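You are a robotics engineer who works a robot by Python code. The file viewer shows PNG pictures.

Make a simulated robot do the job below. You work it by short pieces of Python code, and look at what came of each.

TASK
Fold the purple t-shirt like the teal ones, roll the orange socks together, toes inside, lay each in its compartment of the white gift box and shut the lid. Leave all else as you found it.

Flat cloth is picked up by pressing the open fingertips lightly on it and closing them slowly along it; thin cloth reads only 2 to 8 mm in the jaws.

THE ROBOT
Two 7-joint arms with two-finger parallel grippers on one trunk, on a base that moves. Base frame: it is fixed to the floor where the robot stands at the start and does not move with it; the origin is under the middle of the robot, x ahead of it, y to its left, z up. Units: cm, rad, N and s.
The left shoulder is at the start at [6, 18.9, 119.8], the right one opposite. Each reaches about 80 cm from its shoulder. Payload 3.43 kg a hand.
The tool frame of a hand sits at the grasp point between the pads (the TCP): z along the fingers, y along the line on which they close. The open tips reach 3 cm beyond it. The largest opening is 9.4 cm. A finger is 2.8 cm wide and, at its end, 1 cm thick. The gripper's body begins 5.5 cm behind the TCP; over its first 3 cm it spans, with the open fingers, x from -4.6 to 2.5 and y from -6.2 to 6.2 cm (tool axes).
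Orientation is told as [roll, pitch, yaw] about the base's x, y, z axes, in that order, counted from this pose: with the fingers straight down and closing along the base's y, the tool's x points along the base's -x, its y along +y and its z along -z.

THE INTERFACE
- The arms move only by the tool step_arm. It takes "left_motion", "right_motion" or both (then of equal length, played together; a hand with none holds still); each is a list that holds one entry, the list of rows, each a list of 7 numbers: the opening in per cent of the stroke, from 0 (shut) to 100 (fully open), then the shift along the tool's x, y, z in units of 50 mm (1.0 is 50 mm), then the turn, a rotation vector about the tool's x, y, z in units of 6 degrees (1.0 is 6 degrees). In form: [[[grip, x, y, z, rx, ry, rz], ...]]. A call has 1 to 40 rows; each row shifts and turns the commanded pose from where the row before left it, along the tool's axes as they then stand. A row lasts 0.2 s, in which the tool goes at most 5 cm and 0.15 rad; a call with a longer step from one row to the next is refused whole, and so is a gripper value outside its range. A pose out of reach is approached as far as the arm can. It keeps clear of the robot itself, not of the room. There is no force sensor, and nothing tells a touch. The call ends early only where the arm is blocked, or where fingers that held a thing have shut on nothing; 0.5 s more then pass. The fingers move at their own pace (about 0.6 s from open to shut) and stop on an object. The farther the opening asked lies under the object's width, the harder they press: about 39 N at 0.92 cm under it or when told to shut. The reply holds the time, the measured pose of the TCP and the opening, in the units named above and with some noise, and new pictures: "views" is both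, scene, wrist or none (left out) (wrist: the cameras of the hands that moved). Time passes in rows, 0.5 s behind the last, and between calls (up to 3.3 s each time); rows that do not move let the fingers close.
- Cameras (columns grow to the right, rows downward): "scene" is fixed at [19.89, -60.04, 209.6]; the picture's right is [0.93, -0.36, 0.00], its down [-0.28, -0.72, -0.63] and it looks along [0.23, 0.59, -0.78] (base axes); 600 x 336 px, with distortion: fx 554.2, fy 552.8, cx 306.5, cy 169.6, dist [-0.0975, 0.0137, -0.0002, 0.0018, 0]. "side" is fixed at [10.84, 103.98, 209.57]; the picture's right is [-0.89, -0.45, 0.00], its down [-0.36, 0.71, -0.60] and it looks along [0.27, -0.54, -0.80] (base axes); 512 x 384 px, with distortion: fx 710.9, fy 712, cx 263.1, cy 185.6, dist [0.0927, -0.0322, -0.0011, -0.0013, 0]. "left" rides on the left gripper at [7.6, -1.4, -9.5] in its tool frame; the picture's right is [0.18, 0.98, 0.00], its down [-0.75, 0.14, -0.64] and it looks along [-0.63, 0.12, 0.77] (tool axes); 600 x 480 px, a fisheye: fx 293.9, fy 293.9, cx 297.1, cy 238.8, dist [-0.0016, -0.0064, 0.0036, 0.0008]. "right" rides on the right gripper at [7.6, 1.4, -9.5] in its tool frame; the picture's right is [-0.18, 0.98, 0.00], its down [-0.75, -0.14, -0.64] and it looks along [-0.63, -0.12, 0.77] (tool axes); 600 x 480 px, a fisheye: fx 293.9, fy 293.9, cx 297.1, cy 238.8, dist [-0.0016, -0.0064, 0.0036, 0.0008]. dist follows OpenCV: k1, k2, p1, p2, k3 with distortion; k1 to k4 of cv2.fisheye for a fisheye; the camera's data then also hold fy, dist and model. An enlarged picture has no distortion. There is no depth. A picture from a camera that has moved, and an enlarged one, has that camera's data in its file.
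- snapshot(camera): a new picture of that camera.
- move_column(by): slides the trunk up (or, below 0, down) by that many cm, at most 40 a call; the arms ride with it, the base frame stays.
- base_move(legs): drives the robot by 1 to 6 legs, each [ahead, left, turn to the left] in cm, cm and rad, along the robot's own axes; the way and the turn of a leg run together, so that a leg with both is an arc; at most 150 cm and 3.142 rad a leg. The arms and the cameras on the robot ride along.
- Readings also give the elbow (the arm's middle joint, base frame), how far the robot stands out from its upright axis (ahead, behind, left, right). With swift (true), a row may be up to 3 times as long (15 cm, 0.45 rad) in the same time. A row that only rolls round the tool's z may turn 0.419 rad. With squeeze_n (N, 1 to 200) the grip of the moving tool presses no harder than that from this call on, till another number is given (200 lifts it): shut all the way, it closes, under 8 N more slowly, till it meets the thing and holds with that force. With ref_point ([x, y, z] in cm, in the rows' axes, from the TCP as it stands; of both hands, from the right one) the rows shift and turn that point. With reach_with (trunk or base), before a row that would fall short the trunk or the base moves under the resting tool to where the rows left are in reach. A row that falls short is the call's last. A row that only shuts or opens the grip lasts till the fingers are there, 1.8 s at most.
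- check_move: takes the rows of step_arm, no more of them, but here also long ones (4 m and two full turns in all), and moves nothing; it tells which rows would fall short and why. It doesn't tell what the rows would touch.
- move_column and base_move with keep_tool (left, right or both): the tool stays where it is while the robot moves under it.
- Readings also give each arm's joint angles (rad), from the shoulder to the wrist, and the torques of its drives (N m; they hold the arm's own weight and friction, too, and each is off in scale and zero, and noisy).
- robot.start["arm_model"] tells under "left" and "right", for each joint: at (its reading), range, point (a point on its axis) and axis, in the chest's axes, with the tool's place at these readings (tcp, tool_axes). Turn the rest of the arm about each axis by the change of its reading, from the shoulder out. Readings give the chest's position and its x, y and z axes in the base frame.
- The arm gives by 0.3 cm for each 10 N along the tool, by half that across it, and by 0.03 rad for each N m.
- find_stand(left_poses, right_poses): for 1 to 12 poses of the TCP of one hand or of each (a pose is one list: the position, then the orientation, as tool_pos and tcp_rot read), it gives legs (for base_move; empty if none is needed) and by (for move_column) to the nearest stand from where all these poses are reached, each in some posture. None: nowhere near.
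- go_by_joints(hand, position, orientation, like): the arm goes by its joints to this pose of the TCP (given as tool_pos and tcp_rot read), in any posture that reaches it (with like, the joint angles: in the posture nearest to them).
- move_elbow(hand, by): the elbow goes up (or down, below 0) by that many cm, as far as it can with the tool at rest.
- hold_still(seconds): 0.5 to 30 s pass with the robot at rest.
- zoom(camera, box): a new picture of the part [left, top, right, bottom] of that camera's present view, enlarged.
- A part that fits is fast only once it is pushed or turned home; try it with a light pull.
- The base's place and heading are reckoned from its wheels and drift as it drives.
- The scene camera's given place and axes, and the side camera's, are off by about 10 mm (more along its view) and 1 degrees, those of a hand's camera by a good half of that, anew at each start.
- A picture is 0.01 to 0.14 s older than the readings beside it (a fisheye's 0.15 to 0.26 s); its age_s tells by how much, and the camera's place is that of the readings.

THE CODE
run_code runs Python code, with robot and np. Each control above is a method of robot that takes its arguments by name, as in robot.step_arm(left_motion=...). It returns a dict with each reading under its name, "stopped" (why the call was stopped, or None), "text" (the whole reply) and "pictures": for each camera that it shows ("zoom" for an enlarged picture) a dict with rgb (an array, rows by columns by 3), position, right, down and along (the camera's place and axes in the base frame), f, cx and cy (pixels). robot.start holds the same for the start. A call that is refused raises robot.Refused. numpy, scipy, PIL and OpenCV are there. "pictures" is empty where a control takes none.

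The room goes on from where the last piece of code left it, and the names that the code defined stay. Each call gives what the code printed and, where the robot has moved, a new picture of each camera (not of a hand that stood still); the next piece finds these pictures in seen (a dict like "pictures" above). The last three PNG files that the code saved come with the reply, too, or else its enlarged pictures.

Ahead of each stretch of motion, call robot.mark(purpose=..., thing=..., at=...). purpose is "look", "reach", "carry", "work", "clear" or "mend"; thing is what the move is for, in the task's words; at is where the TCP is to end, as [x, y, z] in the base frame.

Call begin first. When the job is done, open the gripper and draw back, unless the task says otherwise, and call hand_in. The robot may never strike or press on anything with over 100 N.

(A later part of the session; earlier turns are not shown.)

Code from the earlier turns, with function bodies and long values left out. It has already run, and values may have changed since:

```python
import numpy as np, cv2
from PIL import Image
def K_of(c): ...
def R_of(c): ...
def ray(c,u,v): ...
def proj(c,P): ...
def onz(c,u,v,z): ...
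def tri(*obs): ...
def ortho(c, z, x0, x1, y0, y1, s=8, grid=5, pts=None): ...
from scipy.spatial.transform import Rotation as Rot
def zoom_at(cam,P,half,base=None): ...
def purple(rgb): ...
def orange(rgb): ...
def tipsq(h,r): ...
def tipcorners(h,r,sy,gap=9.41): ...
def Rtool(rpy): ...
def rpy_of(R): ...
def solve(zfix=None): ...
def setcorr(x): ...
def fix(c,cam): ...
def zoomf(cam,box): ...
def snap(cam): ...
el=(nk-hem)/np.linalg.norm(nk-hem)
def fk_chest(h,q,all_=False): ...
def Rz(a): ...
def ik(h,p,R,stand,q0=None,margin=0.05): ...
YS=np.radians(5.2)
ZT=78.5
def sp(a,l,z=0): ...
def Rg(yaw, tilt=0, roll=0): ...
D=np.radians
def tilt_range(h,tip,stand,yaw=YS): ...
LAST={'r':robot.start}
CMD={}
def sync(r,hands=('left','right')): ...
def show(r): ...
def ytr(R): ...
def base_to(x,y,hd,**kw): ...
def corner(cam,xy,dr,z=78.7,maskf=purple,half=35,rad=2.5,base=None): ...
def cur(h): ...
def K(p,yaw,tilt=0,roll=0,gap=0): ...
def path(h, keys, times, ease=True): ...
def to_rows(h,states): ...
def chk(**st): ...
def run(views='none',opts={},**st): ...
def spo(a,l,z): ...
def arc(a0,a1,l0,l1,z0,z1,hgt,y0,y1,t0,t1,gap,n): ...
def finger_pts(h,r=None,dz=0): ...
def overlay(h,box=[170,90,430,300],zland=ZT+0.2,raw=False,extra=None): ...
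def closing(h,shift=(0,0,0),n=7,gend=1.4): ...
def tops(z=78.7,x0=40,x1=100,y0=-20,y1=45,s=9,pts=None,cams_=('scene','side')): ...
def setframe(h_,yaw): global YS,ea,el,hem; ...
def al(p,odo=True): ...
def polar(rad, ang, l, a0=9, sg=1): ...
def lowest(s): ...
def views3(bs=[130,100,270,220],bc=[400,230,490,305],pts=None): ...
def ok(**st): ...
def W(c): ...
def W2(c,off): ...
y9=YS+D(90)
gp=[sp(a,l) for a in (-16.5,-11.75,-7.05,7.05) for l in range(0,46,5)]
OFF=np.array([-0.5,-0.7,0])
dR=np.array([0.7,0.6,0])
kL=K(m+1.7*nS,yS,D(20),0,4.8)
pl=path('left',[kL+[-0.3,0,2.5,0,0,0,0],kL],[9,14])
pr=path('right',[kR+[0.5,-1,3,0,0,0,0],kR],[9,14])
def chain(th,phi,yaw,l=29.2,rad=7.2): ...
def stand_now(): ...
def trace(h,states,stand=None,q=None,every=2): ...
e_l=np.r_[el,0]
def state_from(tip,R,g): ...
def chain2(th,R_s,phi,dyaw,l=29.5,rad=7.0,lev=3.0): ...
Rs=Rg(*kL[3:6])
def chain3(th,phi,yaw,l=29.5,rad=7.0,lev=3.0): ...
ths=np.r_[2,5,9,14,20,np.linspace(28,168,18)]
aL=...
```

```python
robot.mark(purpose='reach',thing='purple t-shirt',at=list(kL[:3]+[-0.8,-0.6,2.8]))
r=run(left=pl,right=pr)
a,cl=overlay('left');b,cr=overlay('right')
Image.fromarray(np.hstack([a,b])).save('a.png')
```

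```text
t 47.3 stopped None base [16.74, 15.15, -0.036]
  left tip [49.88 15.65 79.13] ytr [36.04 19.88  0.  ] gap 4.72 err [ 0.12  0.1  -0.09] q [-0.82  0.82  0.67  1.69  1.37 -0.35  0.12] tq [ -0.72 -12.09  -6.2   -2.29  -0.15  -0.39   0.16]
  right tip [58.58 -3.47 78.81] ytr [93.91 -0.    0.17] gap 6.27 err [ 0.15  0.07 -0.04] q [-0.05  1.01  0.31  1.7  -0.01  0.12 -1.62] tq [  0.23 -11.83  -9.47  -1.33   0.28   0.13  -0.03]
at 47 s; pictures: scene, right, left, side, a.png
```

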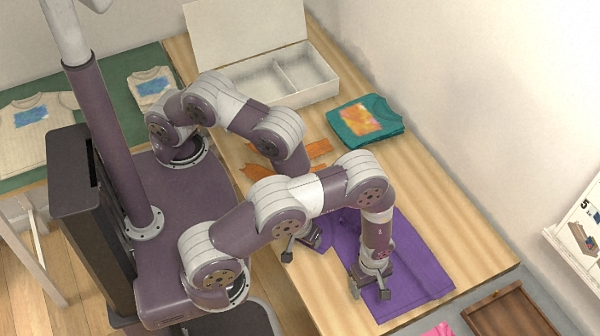

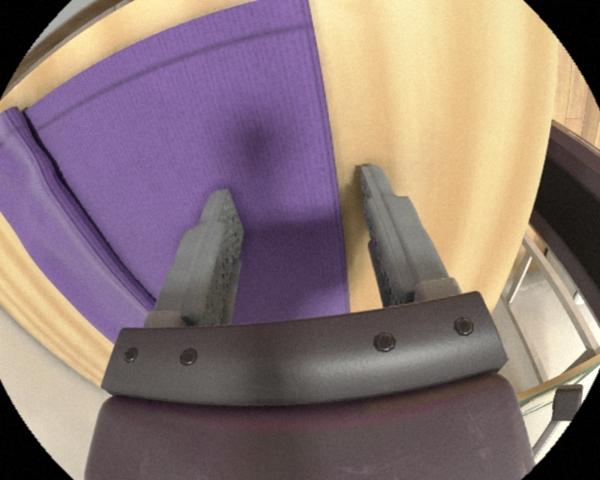

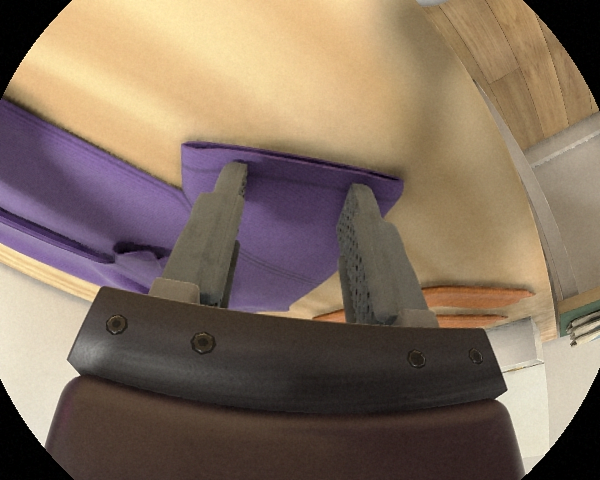

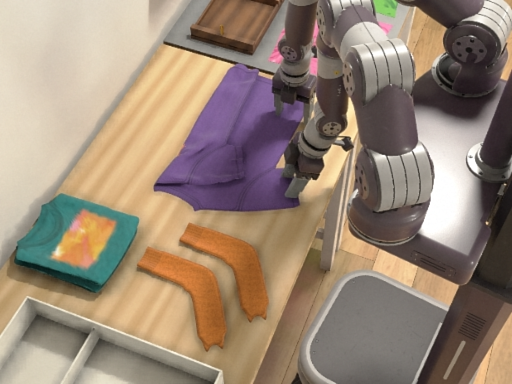

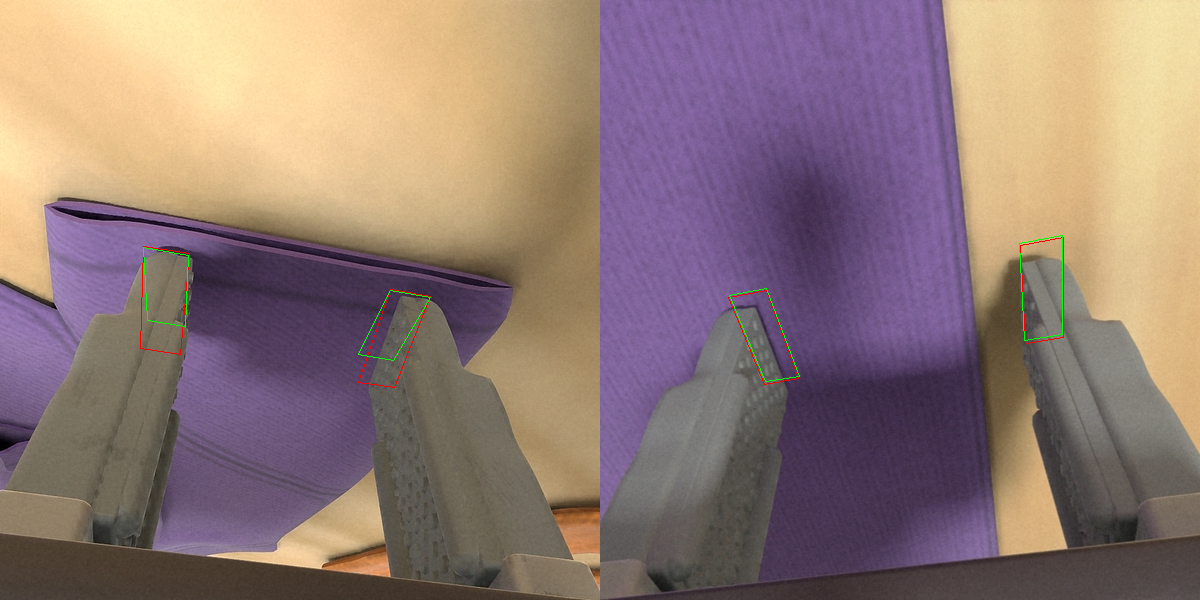

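```python
r=run(left=path('left',[cur('left')+[0,0,-0.55,0,0,0,0]],[2]),right=path('right',[cur('right')+[0,0,-0.5,0,0,0,0]],[2]))
a,cl=overlay('left');b,cr=overlay('right')
Image.fromarray(np.hstack([a,b])).save('a.png')
```

```text
t 48.0 stopped None base [16.74, 15.15, -0.036]
  left tip [49.83 15.59 78.82] ytr [36.04 19.88 -0.11] gap 4.72 err [0.06 0.04 0.15] q [-0.82  0.83  0.68  1.68  1.36 -0.35  0.13] tq [ -0.95 -10.17  -5.92  -2.44  -0.17   0.01   0.12]
  right tip [58.58 -3.47 78.41] ytr [93.91  0.    0.11] gap 6.27 err [0.15 0.07 0.06] q [-0.05  1.02  0.31  1.69 -0.    0.12 -1.62] tq [  0.88 -10.83  -7.49  -0.89   0.35   0.28  -0.04]
at 48 s; pictures: scene, right, left, side, a.png
```

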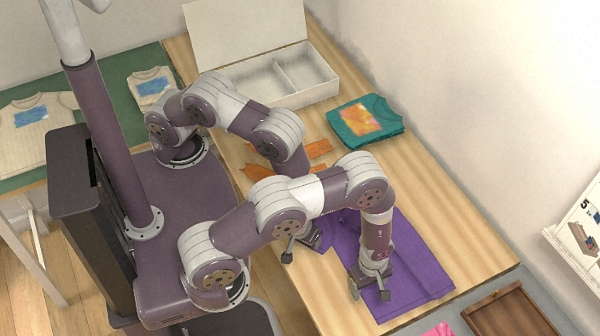

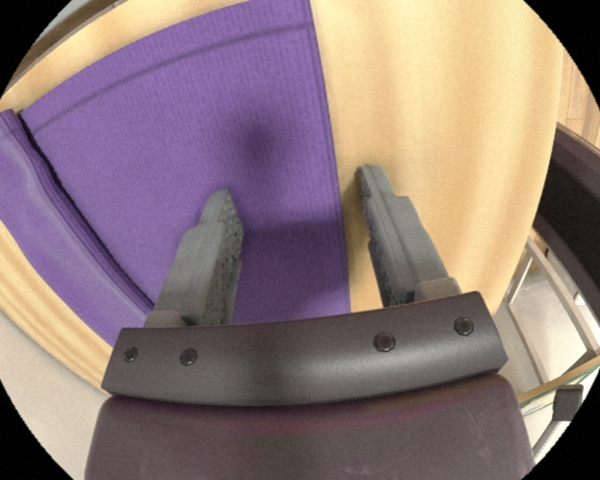

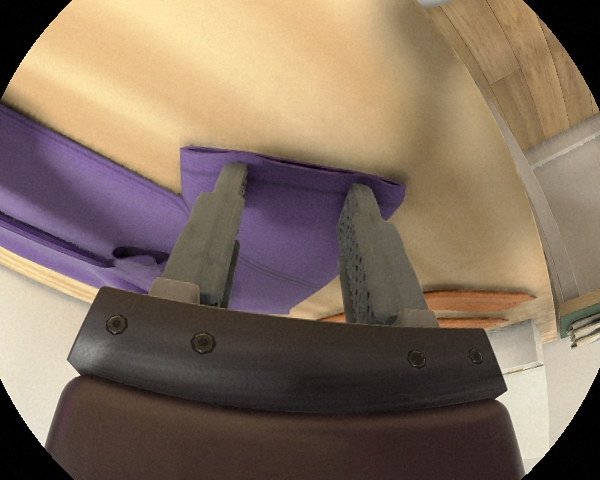

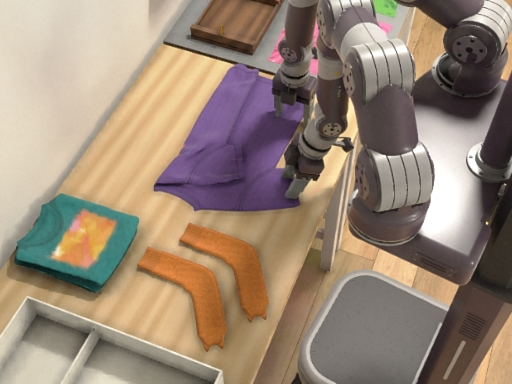

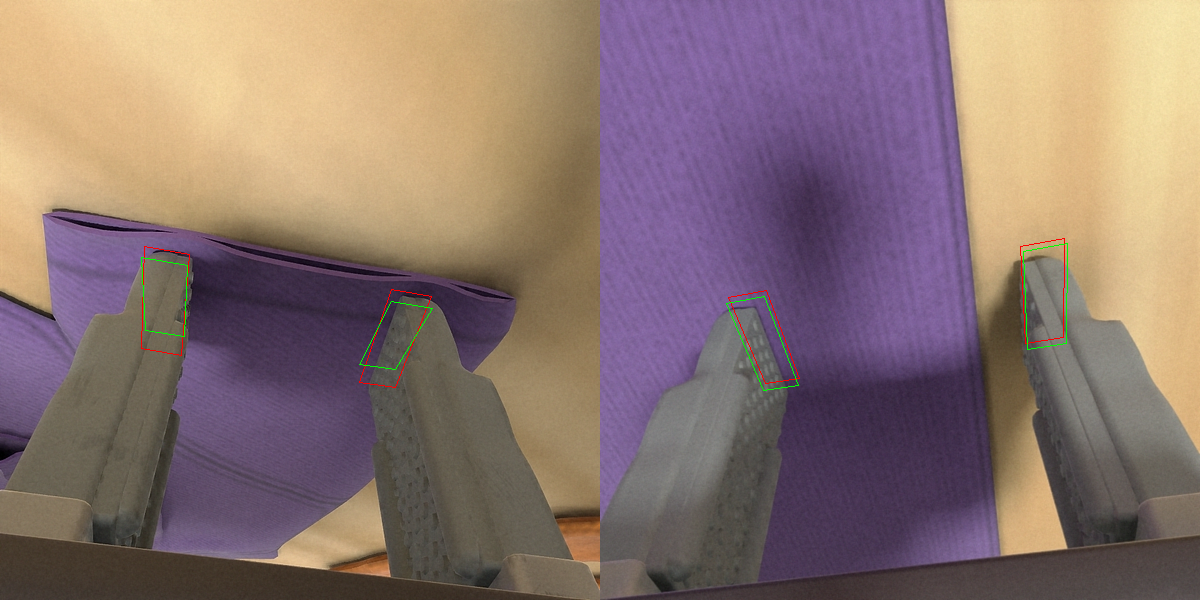

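```python
robot.mark(purpose='work',thing='purple t-shirt',at=list(spo(-7.5,29.5,ZT+7)))
r=run(left=closing('left',n=6))
tops(z=78.9,pts=gp,x1=85,s=10).save('b.png')
```

```text
t 60.5 stopped None base [16.74, 15.15, -0.036]
  left tip [49.88 15.59 78.81] ytr [36.04 19.88 -0.11] gap 0.53 err [0.11 0.04 0.14] q [-0.82  0.83  0.67  1.68  1.37 -0.35  0.12] tq [ -0.46 -10.24  -5.71  -2.23  -0.1   -0.17   0.12]
  right tip [58.57 -3.48 78.4 ] ytr [93.68  0.11 -0.29] gap 6.27 err [0.12 0.05 0.05] q [-0.05  1.02  0.31  1.69  0.01  0.11 -1.64] tq [  0.81 -10.79  -8.18  -1.09   0.29   0.31   0.01]
at 61 s; pictures: scene, left, side, b.png
```

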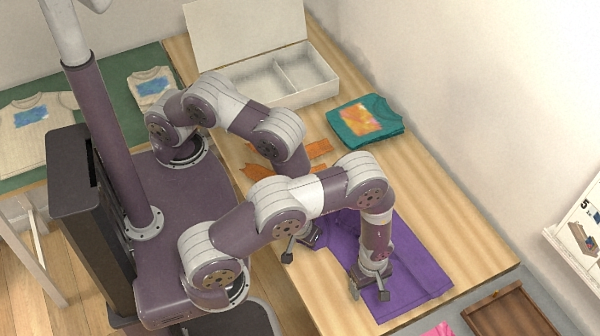

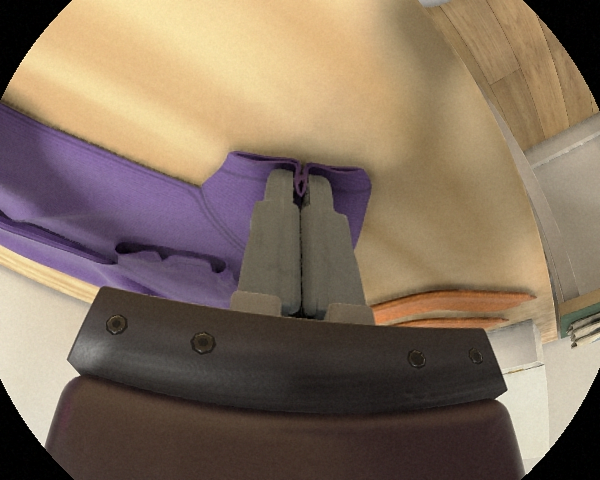

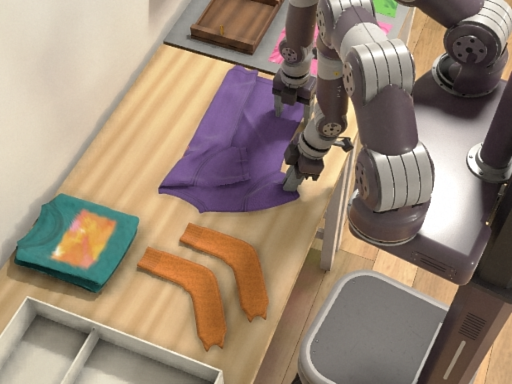

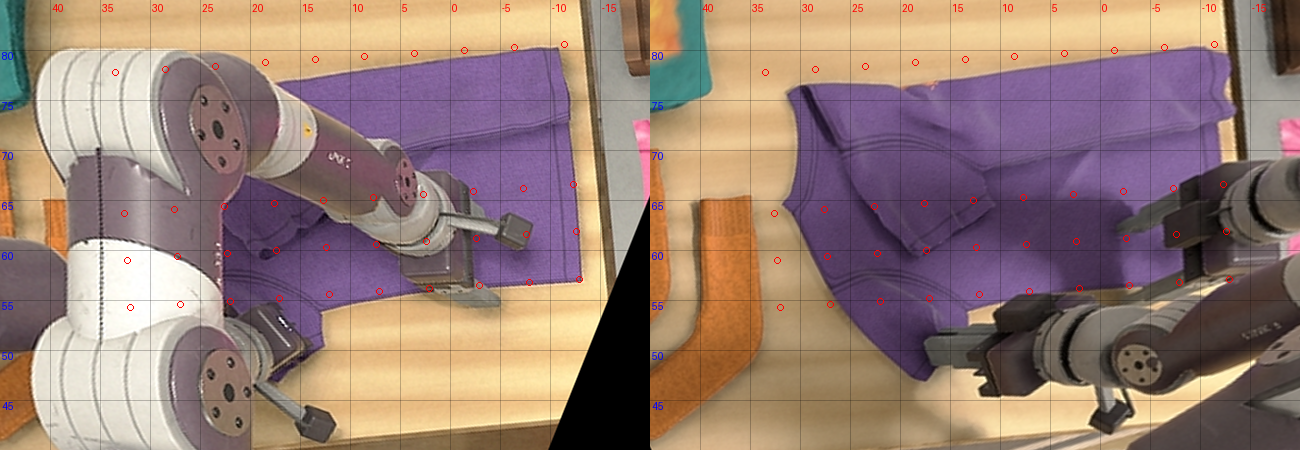

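```python
setframe((73.5,-11.8),D(4.8)); print(al(cur('left')))
def chain3(th,phi,yaw,l=29.7,rad=7.4,lev=3.0,a0=-10.3):
    return K(spo(a0-rad*np.cos(D(th))-lev*np.cos(D(phi)),l,ZT+0.35+0.8*th/180+rad*np.sin(D(th))+lev*np.sin(D(phi))),D(yaw),D(20-phi),0,0)
ths=np.r_[2,5,9,14,20,np.linspace(28,168,18)]
aL=np.array([chain3(th,np.interp(th,[0,2,5,9,14,20,60,120,168],[0,6,13,20,26,31,43,41,35]),np.interp(th,[0,30,168],[35.9,35.9,10])) for th in ths])
print(ths)
ok(left=aL)
if ok(left=aL[:11]):
    r=run(left=aL[:11])
    Image.fromarray(robot.zoom(camera='side', box=[190,60,340,220])['pictures']['zoom']['rgb']).save('c.png')
    Image.fromarray(robot.snapshot(camera='right')['pictures']['right']['rgb']).save('b.png')
```

```text
[-20.8   29.89]
[  2.     5.     9.    14.    20.    28.    36.24  44.47  52.71  60.94  69.18  77.41  85.65  93.88 102.12 110.35 118.59 126.82 135.06 143.29 151.53 159.76
 168.  ]
every row is in reach
every row is in reach
t 63.7 stopped None base [16.74, 15.15, -0.036]
  left tip [55.48 15.84 88.06] ytr [ 28.71 -22.92   0.  ] gap 0.51 err [ 0.05  0.02 -0.06] q [-0.29  1.14 -0.24  1.88  0.46  0.7   0.43] tq [ -0.8  -14.66  -7.53  -3.56   0.     0.4    0.11]
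  right tip [58.58 -3.47 78.4 ] ytr [93.68  0.11 -0.23] gap 6.27 err [0.13 0.06 0.05] q [-0.05  1.02  0.31  1.7   0.01  0.11 -1.63] tq [  0.36 -10.86  -8.33  -1.19   0.19   0.2    0.  ]
at 64 s; pictures: scene, left, side, c.png, b.png
```

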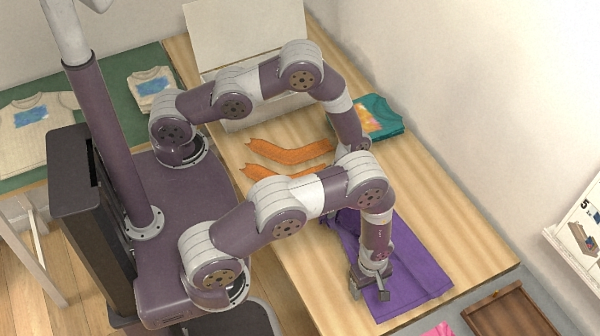

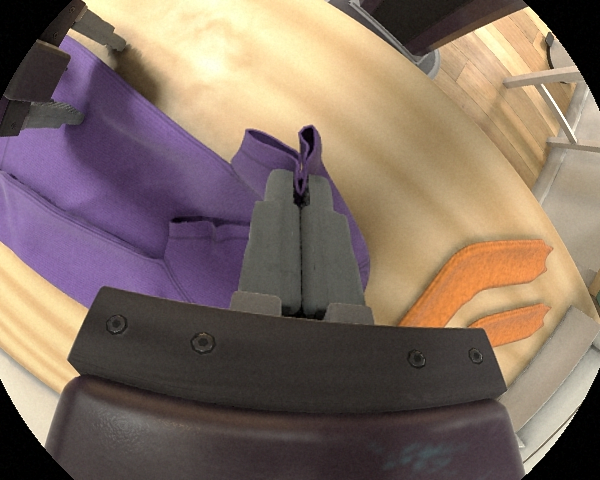

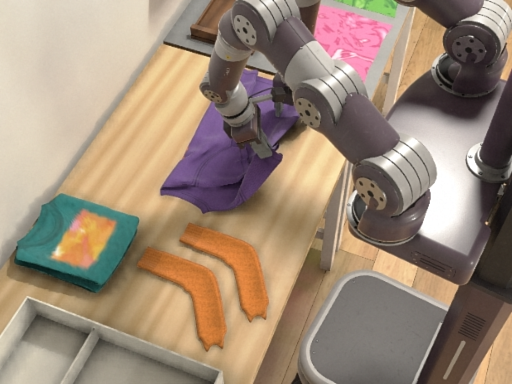

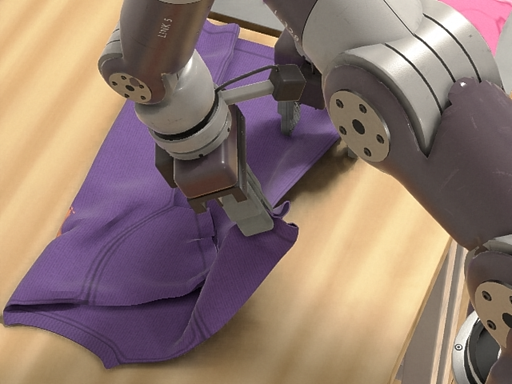

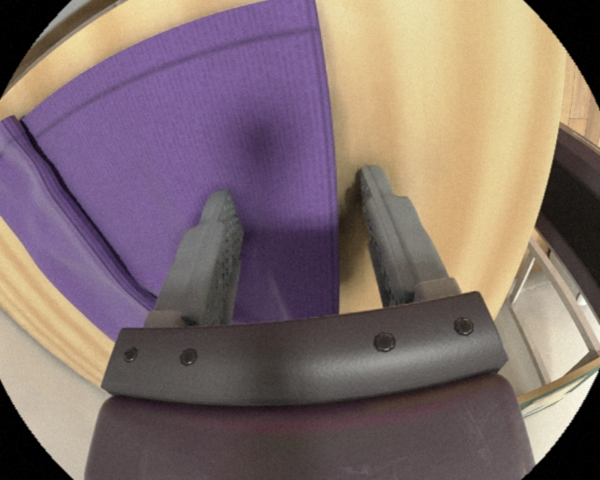

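```python
cA=zoomf('left',[20,0,260,200]);Image.fromarray(cA['rgb']).save('a.png')
cB=zoomf('side',[255,90,315,140]);Image.fromarray(cB['rgb']).save('b.png')
cC=zoomf('scene',[310,215,400,325]);Image.fromarray(cC['rgb']).save('c.png')
def edge_pts(cref,uvs,c2,maskf=purple,zs=np.arange(0,9,0.1),off=np.zeros(3)):
    # walk along each ray of cref until it leaves the cloth outline in c2
    m=maskf(cv2.GaussianBlur(c2['rgb'],(0,0),1.0));out=[]
    for uv in uvs:
        Ps=np.array([onz(cref,*uv,ZT+z_) for z_ in zs]);q=proj(c2,Ps+off).round().astype(int)
        ins=[(0<=v<m.shape[0] and 0<=u<m.shape[1] and m[v,u]) for u,v in q]
        ch=[i for i in range(1,len(ins)) if ins[i]!=ins[i-1]]
        out.append([(np.round(al(Ps[i]-dR),1),round(zs[i],1)) for i in ch[:2]])
    return out
cr=snap('right');m=purple(cr['rgb']);uvs=[(np.nonzero(m[v,250:360])[0].max()+250.5,v) for v in (120,170,210,250,300)]
for o in edge_pts(cr,uvs,cA,off=-dR): print(o)
```

```text
[(array([-16.3,   5.7]), np.float64(1.1)), (array([-16.3,   5.7]), np.float64(1.2))]
[(array([-16.1,   7.9]), np.float64(1.3)), (array([-16.1,   6.8]), np.float64(3.5))]
[(array([-16. ,   9.5]), np.float64(2.1)), (array([-15.9,   7.8]), np.float64(4.5))]
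[(array([-15.7,  11.8]), np.float64(2.1)), (array([-15.7,   8.8]), np.float64(5.4))]
[(array([-15.3,  14.9]), np.float64(2.8)), (array([-15.5,   9.9]), np.float64(6.6))]
at 64 s; pictures: a.png, b.png, c.png
```

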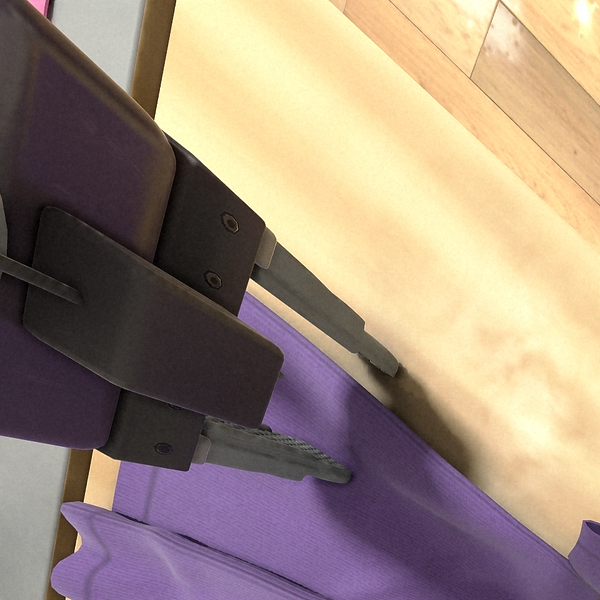

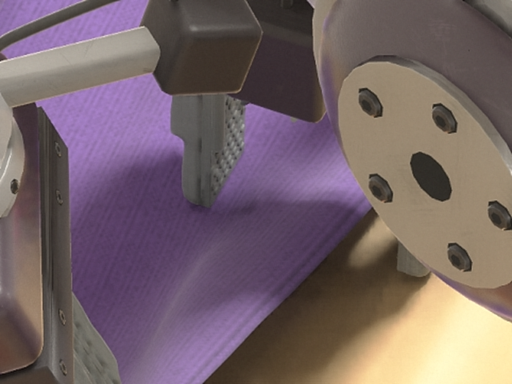

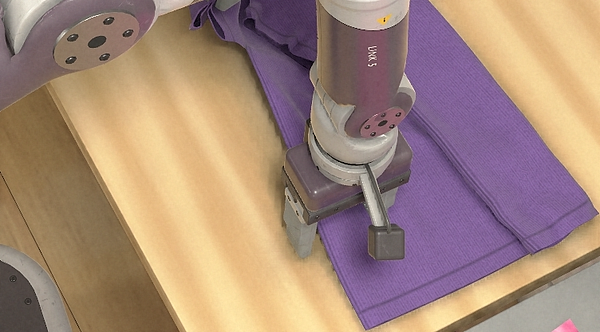

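```python
if ok(left=aL[11:17]):
    r=run(left=aL[11:17])
    Image.fromarray(robot.zoom(camera='side', box=[150,60,320,220])['pictures']['zoom']['rgb']).save('c.png')
    cr=snap('right');Image.fromarray(cr['rgb']).save('b.png')
    cC=zoomf('scene',[310,195,400,325]);Image.fromarray(cC['rgb']).save('a.png')
```

```text
every row is in reach
t 65.4 stopped None base [16.74, 15.15, -0.036]
  left tip [61.6  16.37 87.78] ytr [ 19.54 -21.2    0.11] gap 0.51 err [ 0.08  0.03 -0.06] q [-0.27  1.27 -0.29  1.57  0.28  0.9   0.44] tq [ -0.56 -16.36  -8.53  -4.59   0.07   0.36   0.1 ]
  right tip [58.59 -3.47 78.4 ] ytr [93.68  0.11 -0.23] gap 6.27 err [0.14 0.06 0.05] q [-0.05  1.02  0.31  1.7   0.01  0.1  -1.63] tq [  0.41 -10.66  -8.38  -1.37   0.17   0.26   0.01]
at 66 s; pictures: scene, left, side, c.png, b.png, a.png
```

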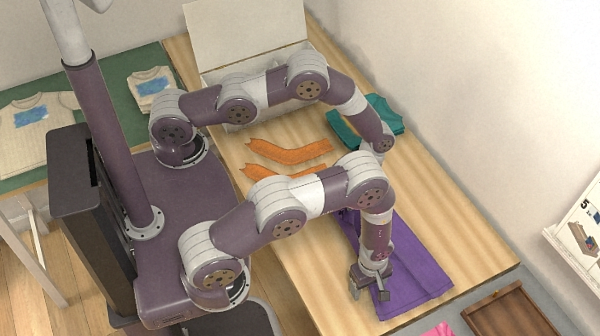

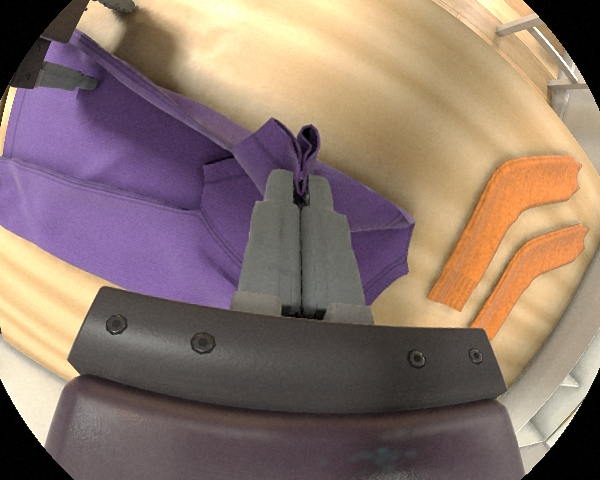

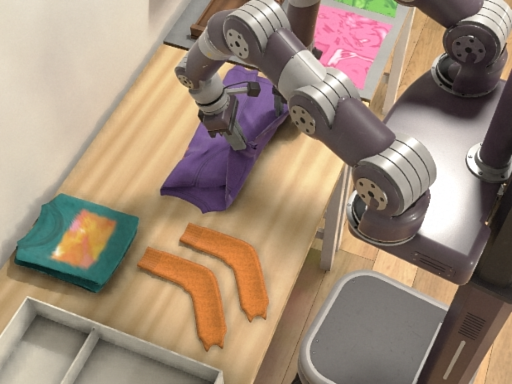

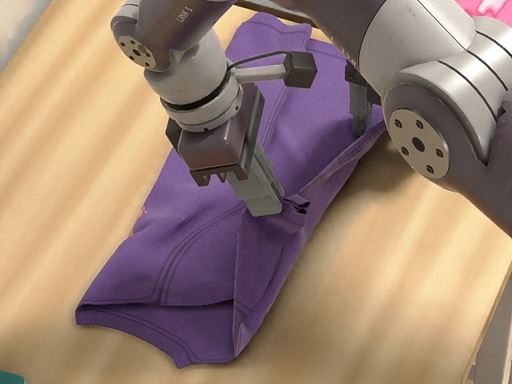

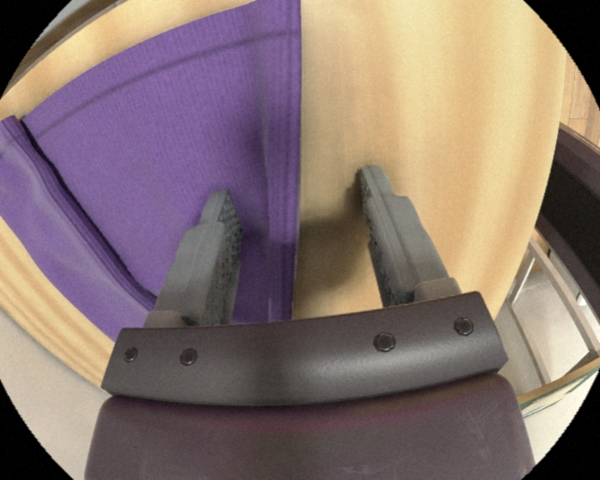

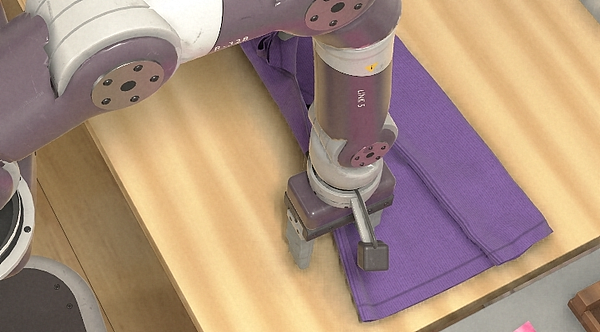

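```python
gp=[sp(a,l) for a in (-10.3,7.05) for l in range(0,46,5)]
tops(z=79.1,pts=gp,x0=48,x1=85,y1=38,s=12).save('b.png')
Image.fromarray(np.hstack([np.array(ortho(snap('left'),79.1,48,85,-16,38,12,pts=[p+OFF for p in gp])),np.array(ortho(snap('right'),79.1,48,85,-16,38,12,pts=[p+OFF+dR for p in gp]))])).save('a.png')
```

```text
at 66 s; pictures: b.png, a.png
```

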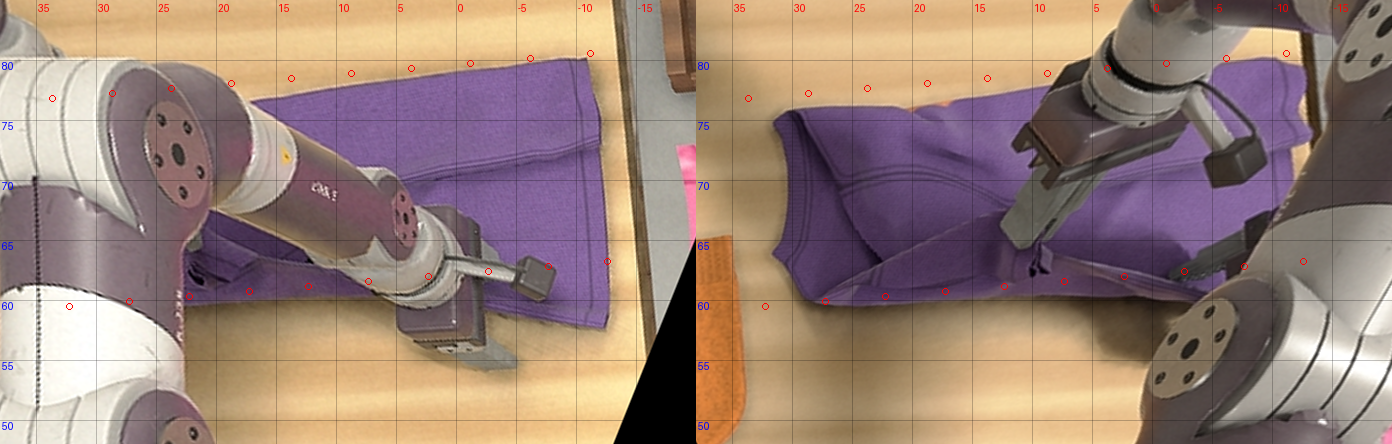

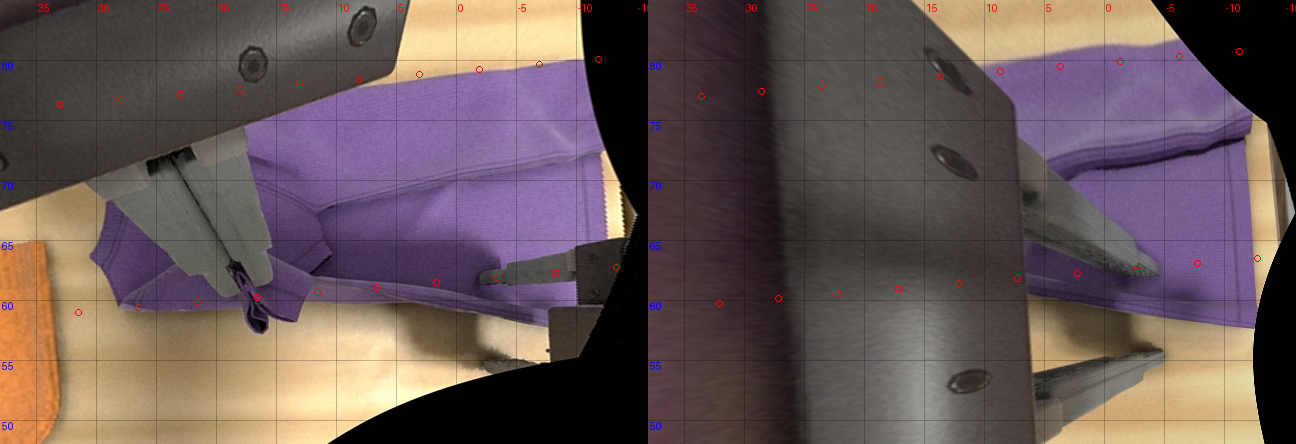

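```python
s=cur('right');s[6]=6.27;CMD['right'][2]=6.27
ax=np.r_[np.cos(s[3]-D(90)),np.sin(s[3]-D(90)),0]
pr=closing('right',ax*3.0+[0,0,0.15],n=8)
pr[-2,2]+=0.03;pr[-1,2]+=0.06
r=run(right=pr)
Image.fromarray(robot.zoom(camera='side', box=[150,60,320,220])['pictures']['zoom']['rgb']).save('c.png')
Image.fromarray(zoomf('left',[0,0,260,220])['rgb']).save('a.png')
```

```text
t 68.2 stopped None base [16.74, 15.15, -0.036]
  left tip [61.58 16.37 87.77] ytr [ 19.54 -21.08   0.11] gap 0.51 err [ 0.06  0.03 -0.07] q [-0.27  1.27 -0.29  1.58  0.28  0.9   0.44] tq [ -0.79 -16.19  -8.57  -4.61   0.03   0.37   0.09]
  right tip [61.55 -3.31 78.51] ytr [93.62  0.17  0.  ] gap 0.67 err [ 0.12  0.04 -0.05] q [-0.05  1.07  0.27  1.59  0.02  0.21 -1.63] tq [  0.55 -12.52  -9.4   -1.53   0.38  -0.02  -0.07]
at 69 s; pictures: scene, right, side, c.png, a.png
```

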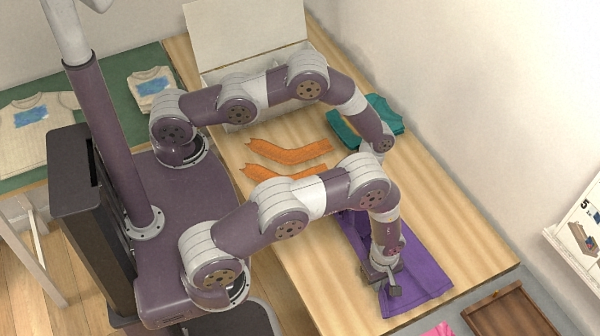

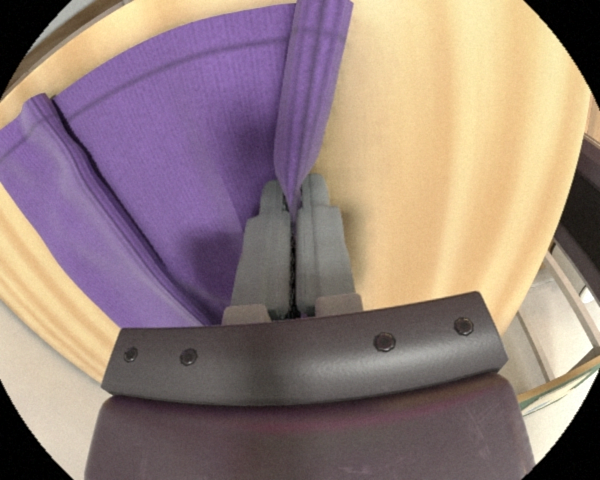

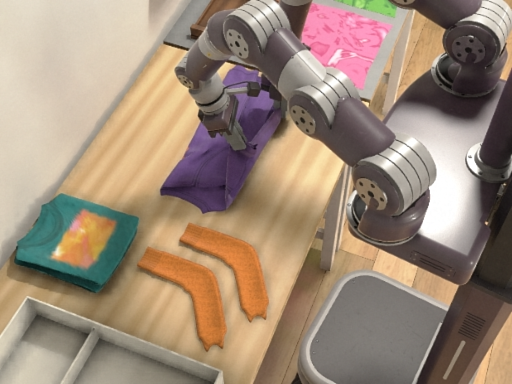

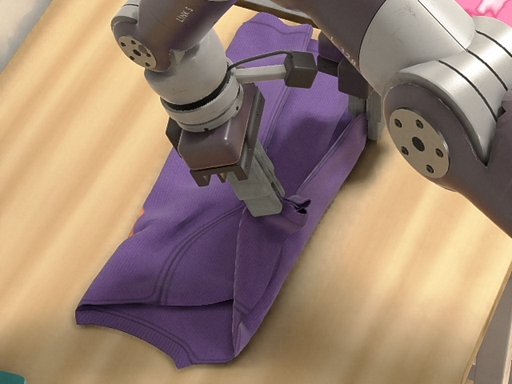

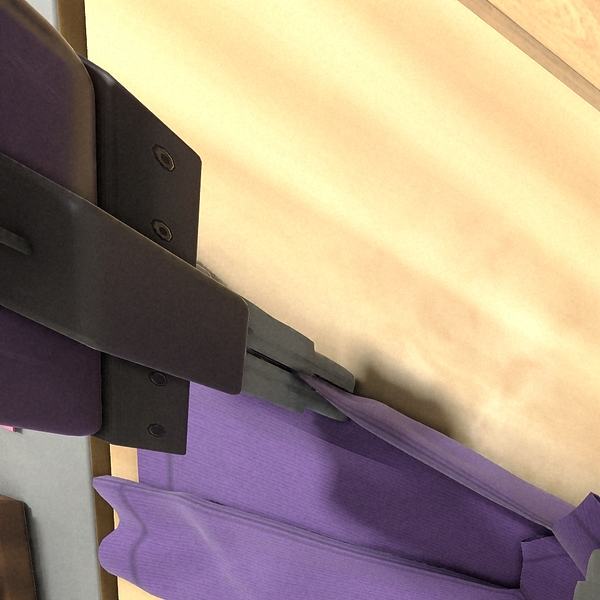

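```python
s=cur('right');print(al(s[:3]-dR))
kR=K(spo(-9.0,9.0,ZT+1.7)+dR,y9,0,D(24),0)
pr=path('right',[K(spo(-10.8,9.2,ZT+1.2)+dR,y9,0,D(12),0),kR],[3,7])
pl=np.vstack([aL[17:],aL[-1:]]);pl[:,2]+=np.linspace(0,0.0,len(pl))
if ok(left=pl,right=pr):
    r=run(left=pl,right=pr)
    tops(z=79.1,pts=gp,x0=48,x1=85,y1=38,s=12).save('b.png')
    Image.fromarray(robot.zoom(camera='side', box=[150,60,320,220])['pictures']['zoom']['rgb']).save('c.png')
```

```text
[-11.51   9.54]
right hand would fall short: row 6 (row 6: joint 6 at its end (1 is at the shoulder); short by 0.4 cm and 0.035 rad; no clear posture reaches the last pose from here; it does with the base 10.0 cm ahead and 0.0 to the left; it does with the tool turned by [0.017, -0.262, 0.0] rad about the base axes; with reach_with the robot looks for a place from which the rows are in reach)
at 72 s; pictures: scene, side
```

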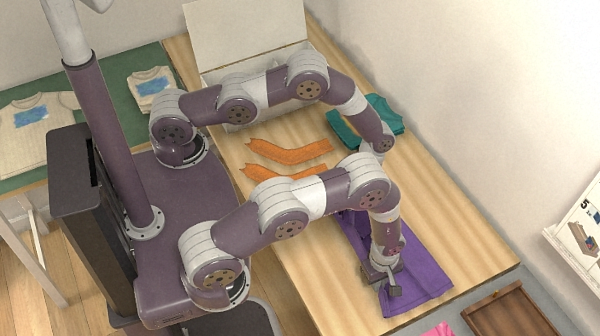

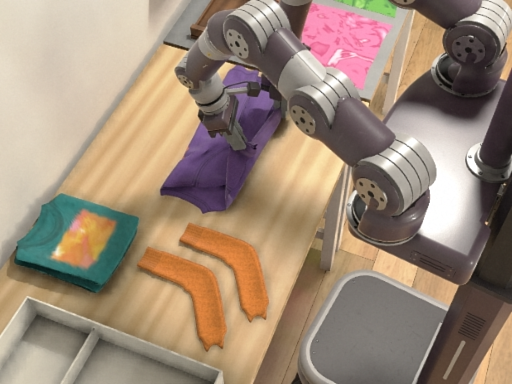

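```python
kR=K(spo(-9.0,9.0,ZT+1.6)+dR,y9,0,D(17),0)
pr=path('right',[K(spo(-10.8,9.2,ZT+1.2)+dR,y9,0,D(9),0),kR],[3,7])
if ok(left=pl,right=pr):
    r=run(left=pl,right=pr)
    tops(z=79.1,pts=gp,x0=48,x1=85,y1=38,s=12).save('b.png')
    Image.fromarray(robot.zoom(camera='side', box=[150,60,320,220])['pictures']['zoom']['rgb']).save('c.png')
```

```text
every row is in reach
t 74.1 stopped None base [16.74, 15.15, -0.036]
  left tip [65.11 16.58 82.76] ytr [ 10.08 -15.18   0.11] gap 0.51 err [ 0.1  -0.06 -0.09] q [-0.29  1.42 -0.28  1.38  0.17  0.85  0.38] tq [ -0.52 -16.31  -9.33  -5.11   0.     0.35   0.11]
  right tip [64.12 -3.58 80.09] ytr [93.68  0.11 17.07] gap 0.67 err [ 0.15  0.1  -0.01] q [-0.06  1.3   0.07  1.22 -0.02  0.85 -1.6 ] tq [  0.44 -13.98 -11.35  -2.57   0.23   0.51  -0.01]
at 75 s; pictures: scene, right, left, side, b.png, c.png
```

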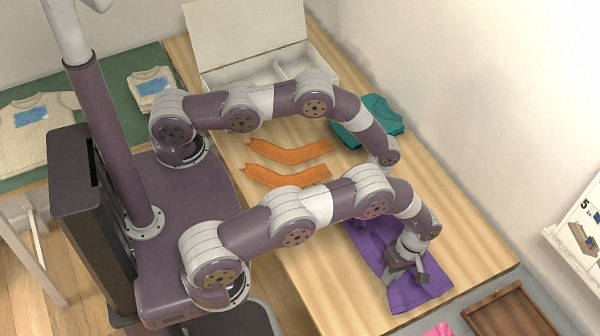

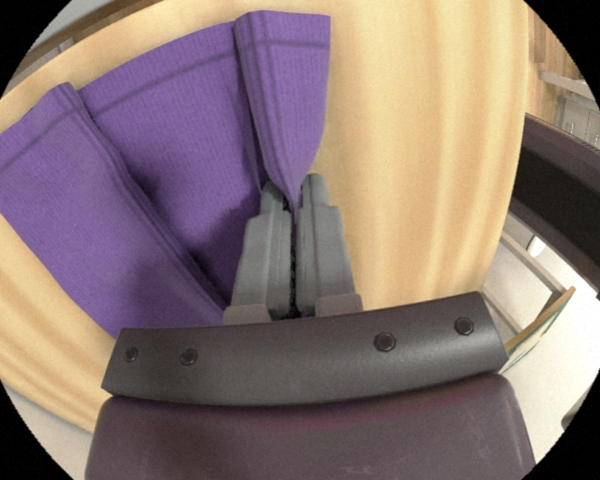

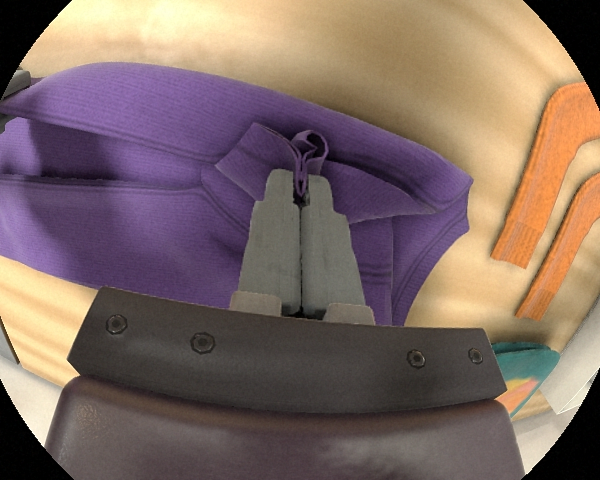

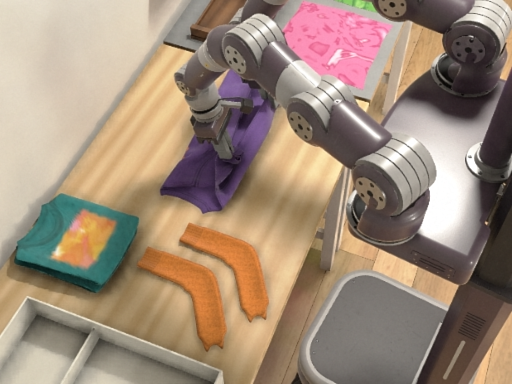

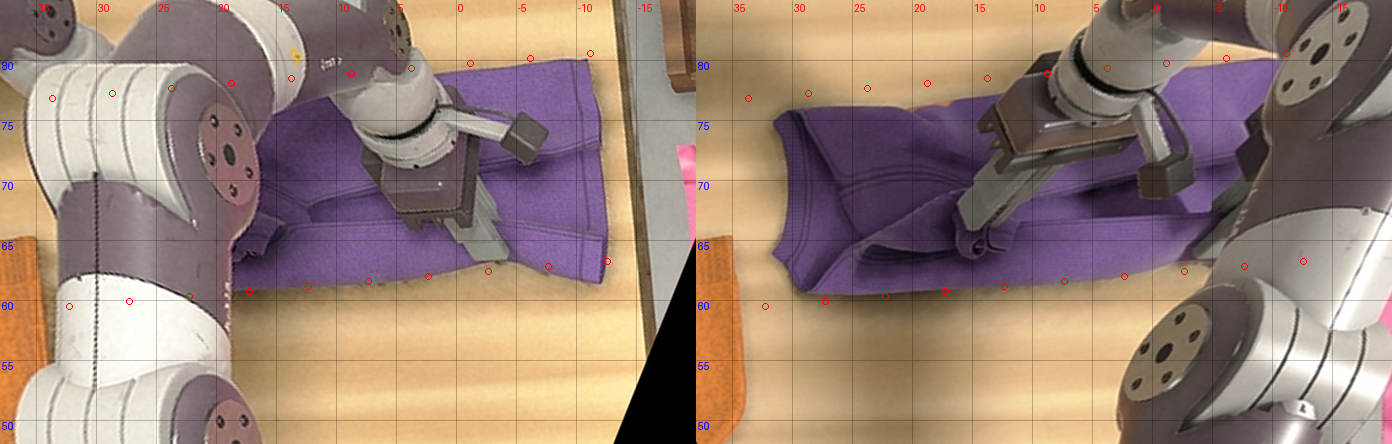

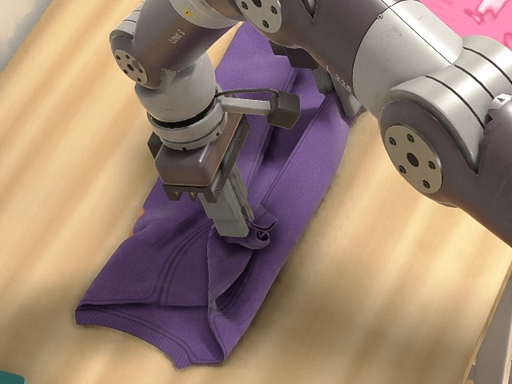

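```python
robot.mark(purpose='clear',thing='purple t-shirt',at=list(spo(-3,8,ZT+11)))
pr=path('right',[K(spo(-7.9,9.0,ZT+1.7)+dR,y9,0,D(10),3.0),K(spo(-4.5,8.7,ZT+1.8)+dR,y9,0,D(0),3.0),K(spo(-2.5,8.5,ZT+2.6)+dR,y9,0,D(0),3.0),K(spo(-2.5,6,ZT+9)+dR,y9,0,0,3.0)],[4,8,10,15]);pr[:4,6]=[1.4,2.0,2.5,3.0]
cL=cur('left');k1=cL+[0,0,0.2,0,0,0,4.2]
pl=path('left',[k1,k1+[-0.5,0,4.0,D(-3),D(8),0,0],K(spo(-11.0,29.6,ZT+8),YS,D(8),0,3.0)],[4,9,15]);pl[:4,6]=[1.5,2.4,3.3,4.2]
if ok(left=pl,right=pr):
    r=run(left=pl,right=pr)
    tops(z=79.1,pts=gp,x0=48,x1=85,y1=38,s=12).save('b.png')
    Image.fromarray(robot.zoom(camera='side', box=[150,60,320,220])['pictures']['zoom']['rgb']).save('c.png')
```

```text
every row is in reach
t 79.6 stopped None base [16.74, 15.15, -0.036]
  left tip [59.58 16.13 86.42] ytr [ 4.81  7.73 -0.17] gap 3.01 err [ 0.03  0.07 -0.08] q [-0.46  1.   -0.09  2.02 -0.61  0.12  1.19] tq [ -0.59 -13.45  -7.33  -3.67  -0.03  -0.05   0.06]
  right tip [70.79 -6.05 87.4 ] ytr [93.79 -0.17 -0.  ] gap 2.98 err [ 0.08  0.09 -0.1 ] q [ 0.    1.06  0.09  1.36 -0.01  0.63 -1.67] tq [  0.5  -13.87 -12.36  -3.16   0.26   0.1    0.  ]
at 80 s; pictures: scene, right, left, side, b.png, c.png
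```

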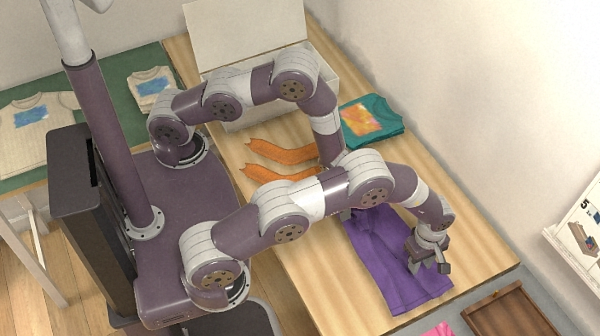

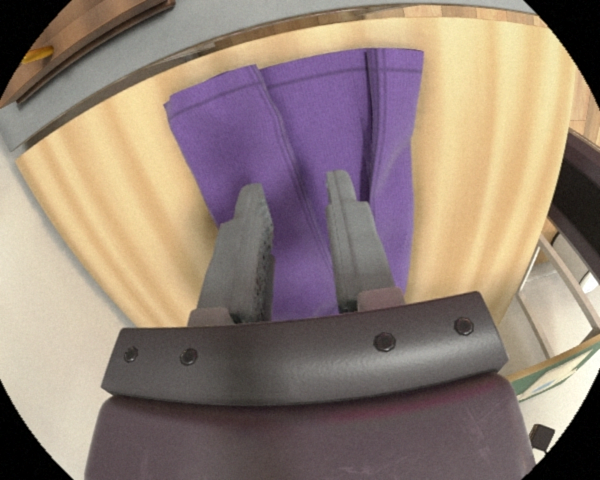

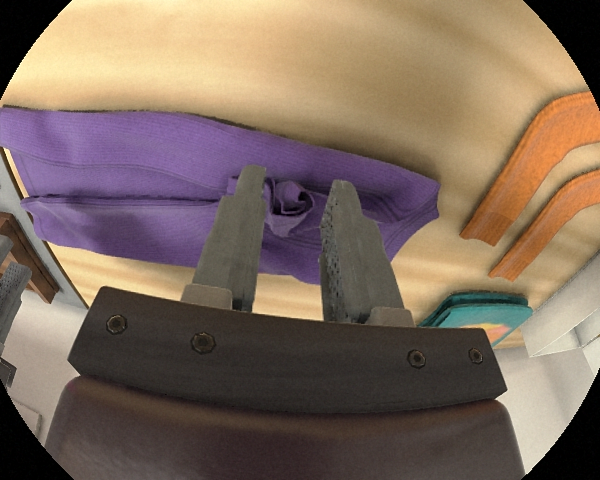

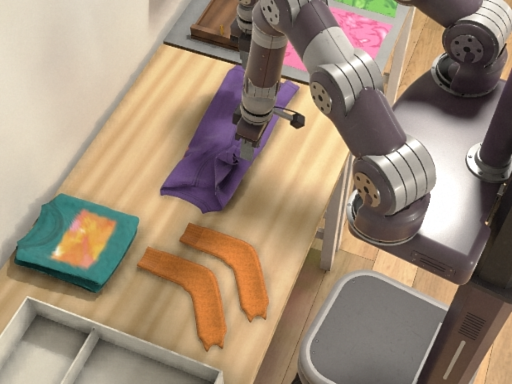

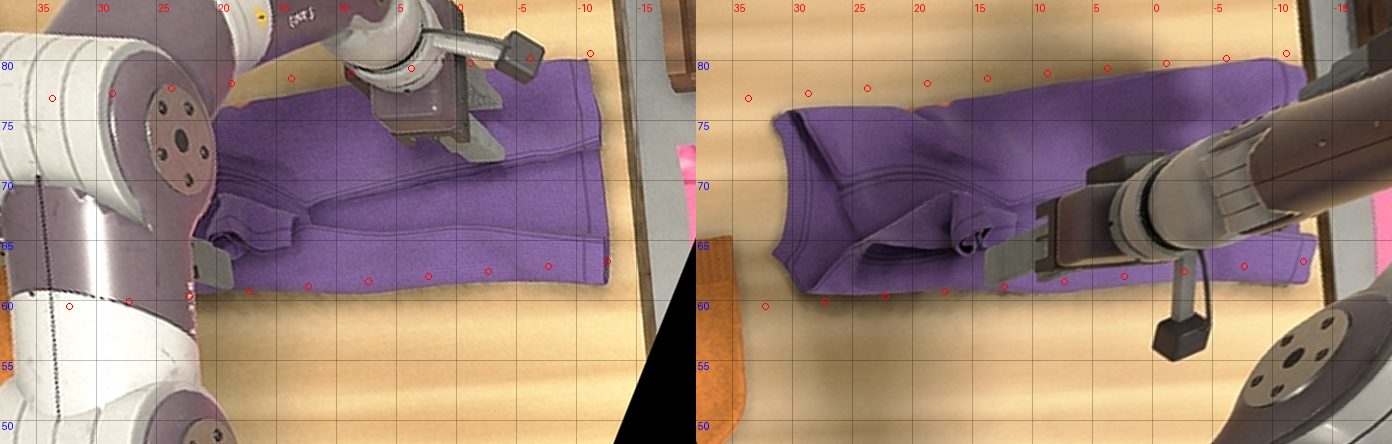

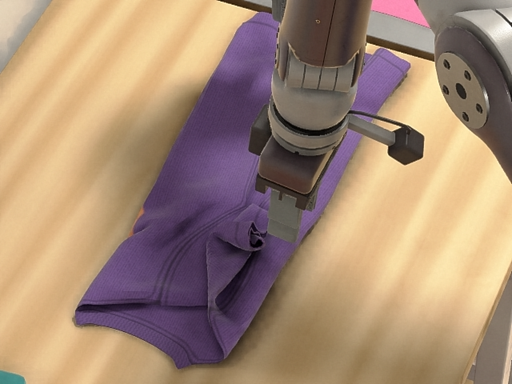

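```python
robot.mark(purpose='work',thing='purple t-shirt',at=list(spo(4,32,ZT+5)))
pl=path('left',[K(spo(-11.3,29.6,ZT+3.0),YS,D(14),0,1.6),K(spo(-9.0,29.6,ZT+2.0),YS,D(15),0,1.6),K(spo(-3,30.5,ZT+1.9),YS,D(15),0,1.6),K(spo(3.5,32,ZT+1.8),YS,D(15),0,1.6),K(spo(5.5,32.5,ZT+3.5),YS,D(15),0,1.6),K(spo(4,36,ZT+10),YS,D(10),0,1.6)],[5,7,12,18,20,25])
if ok(left=pl):
    r=run(left=pl)
    tops(z=79.1,pts=gp,x0=48,x1=85,y1=38,s=12).save('b.png')
    Image.fromarray(robot.zoom(camera='side', box=[150,60,320,220])['pictures']['zoom']['rgb']).save('c.png')
```

```text
every row is in reach
t 85.0 stopped None base [16.74, 15.15, -0.036]
  left tip [74.   23.75 88.41] ytr [ 4.58  9.8  -0.11] gap 1.42 err [ 0.04  0.06 -0.08] q [-0.18  1.16 -0.2   1.6  -0.12  0.41  0.41] tq [ -0.67 -15.36  -9.29  -5.45  -0.09  -0.13   0.09]
  right tip [70.8  -6.02 87.4 ] ytr [93.79 -0.17 -0.  ] gap 2.98 err [ 0.09  0.12 -0.1 ] q [ 0.    1.06  0.09  1.36 -0.01  0.62 -1.67] tq [  0.51 -13.99 -12.42  -3.01   0.24   0.04  -0.01]
at 85 s; pictures: scene, left, side, b.png, c.png
```

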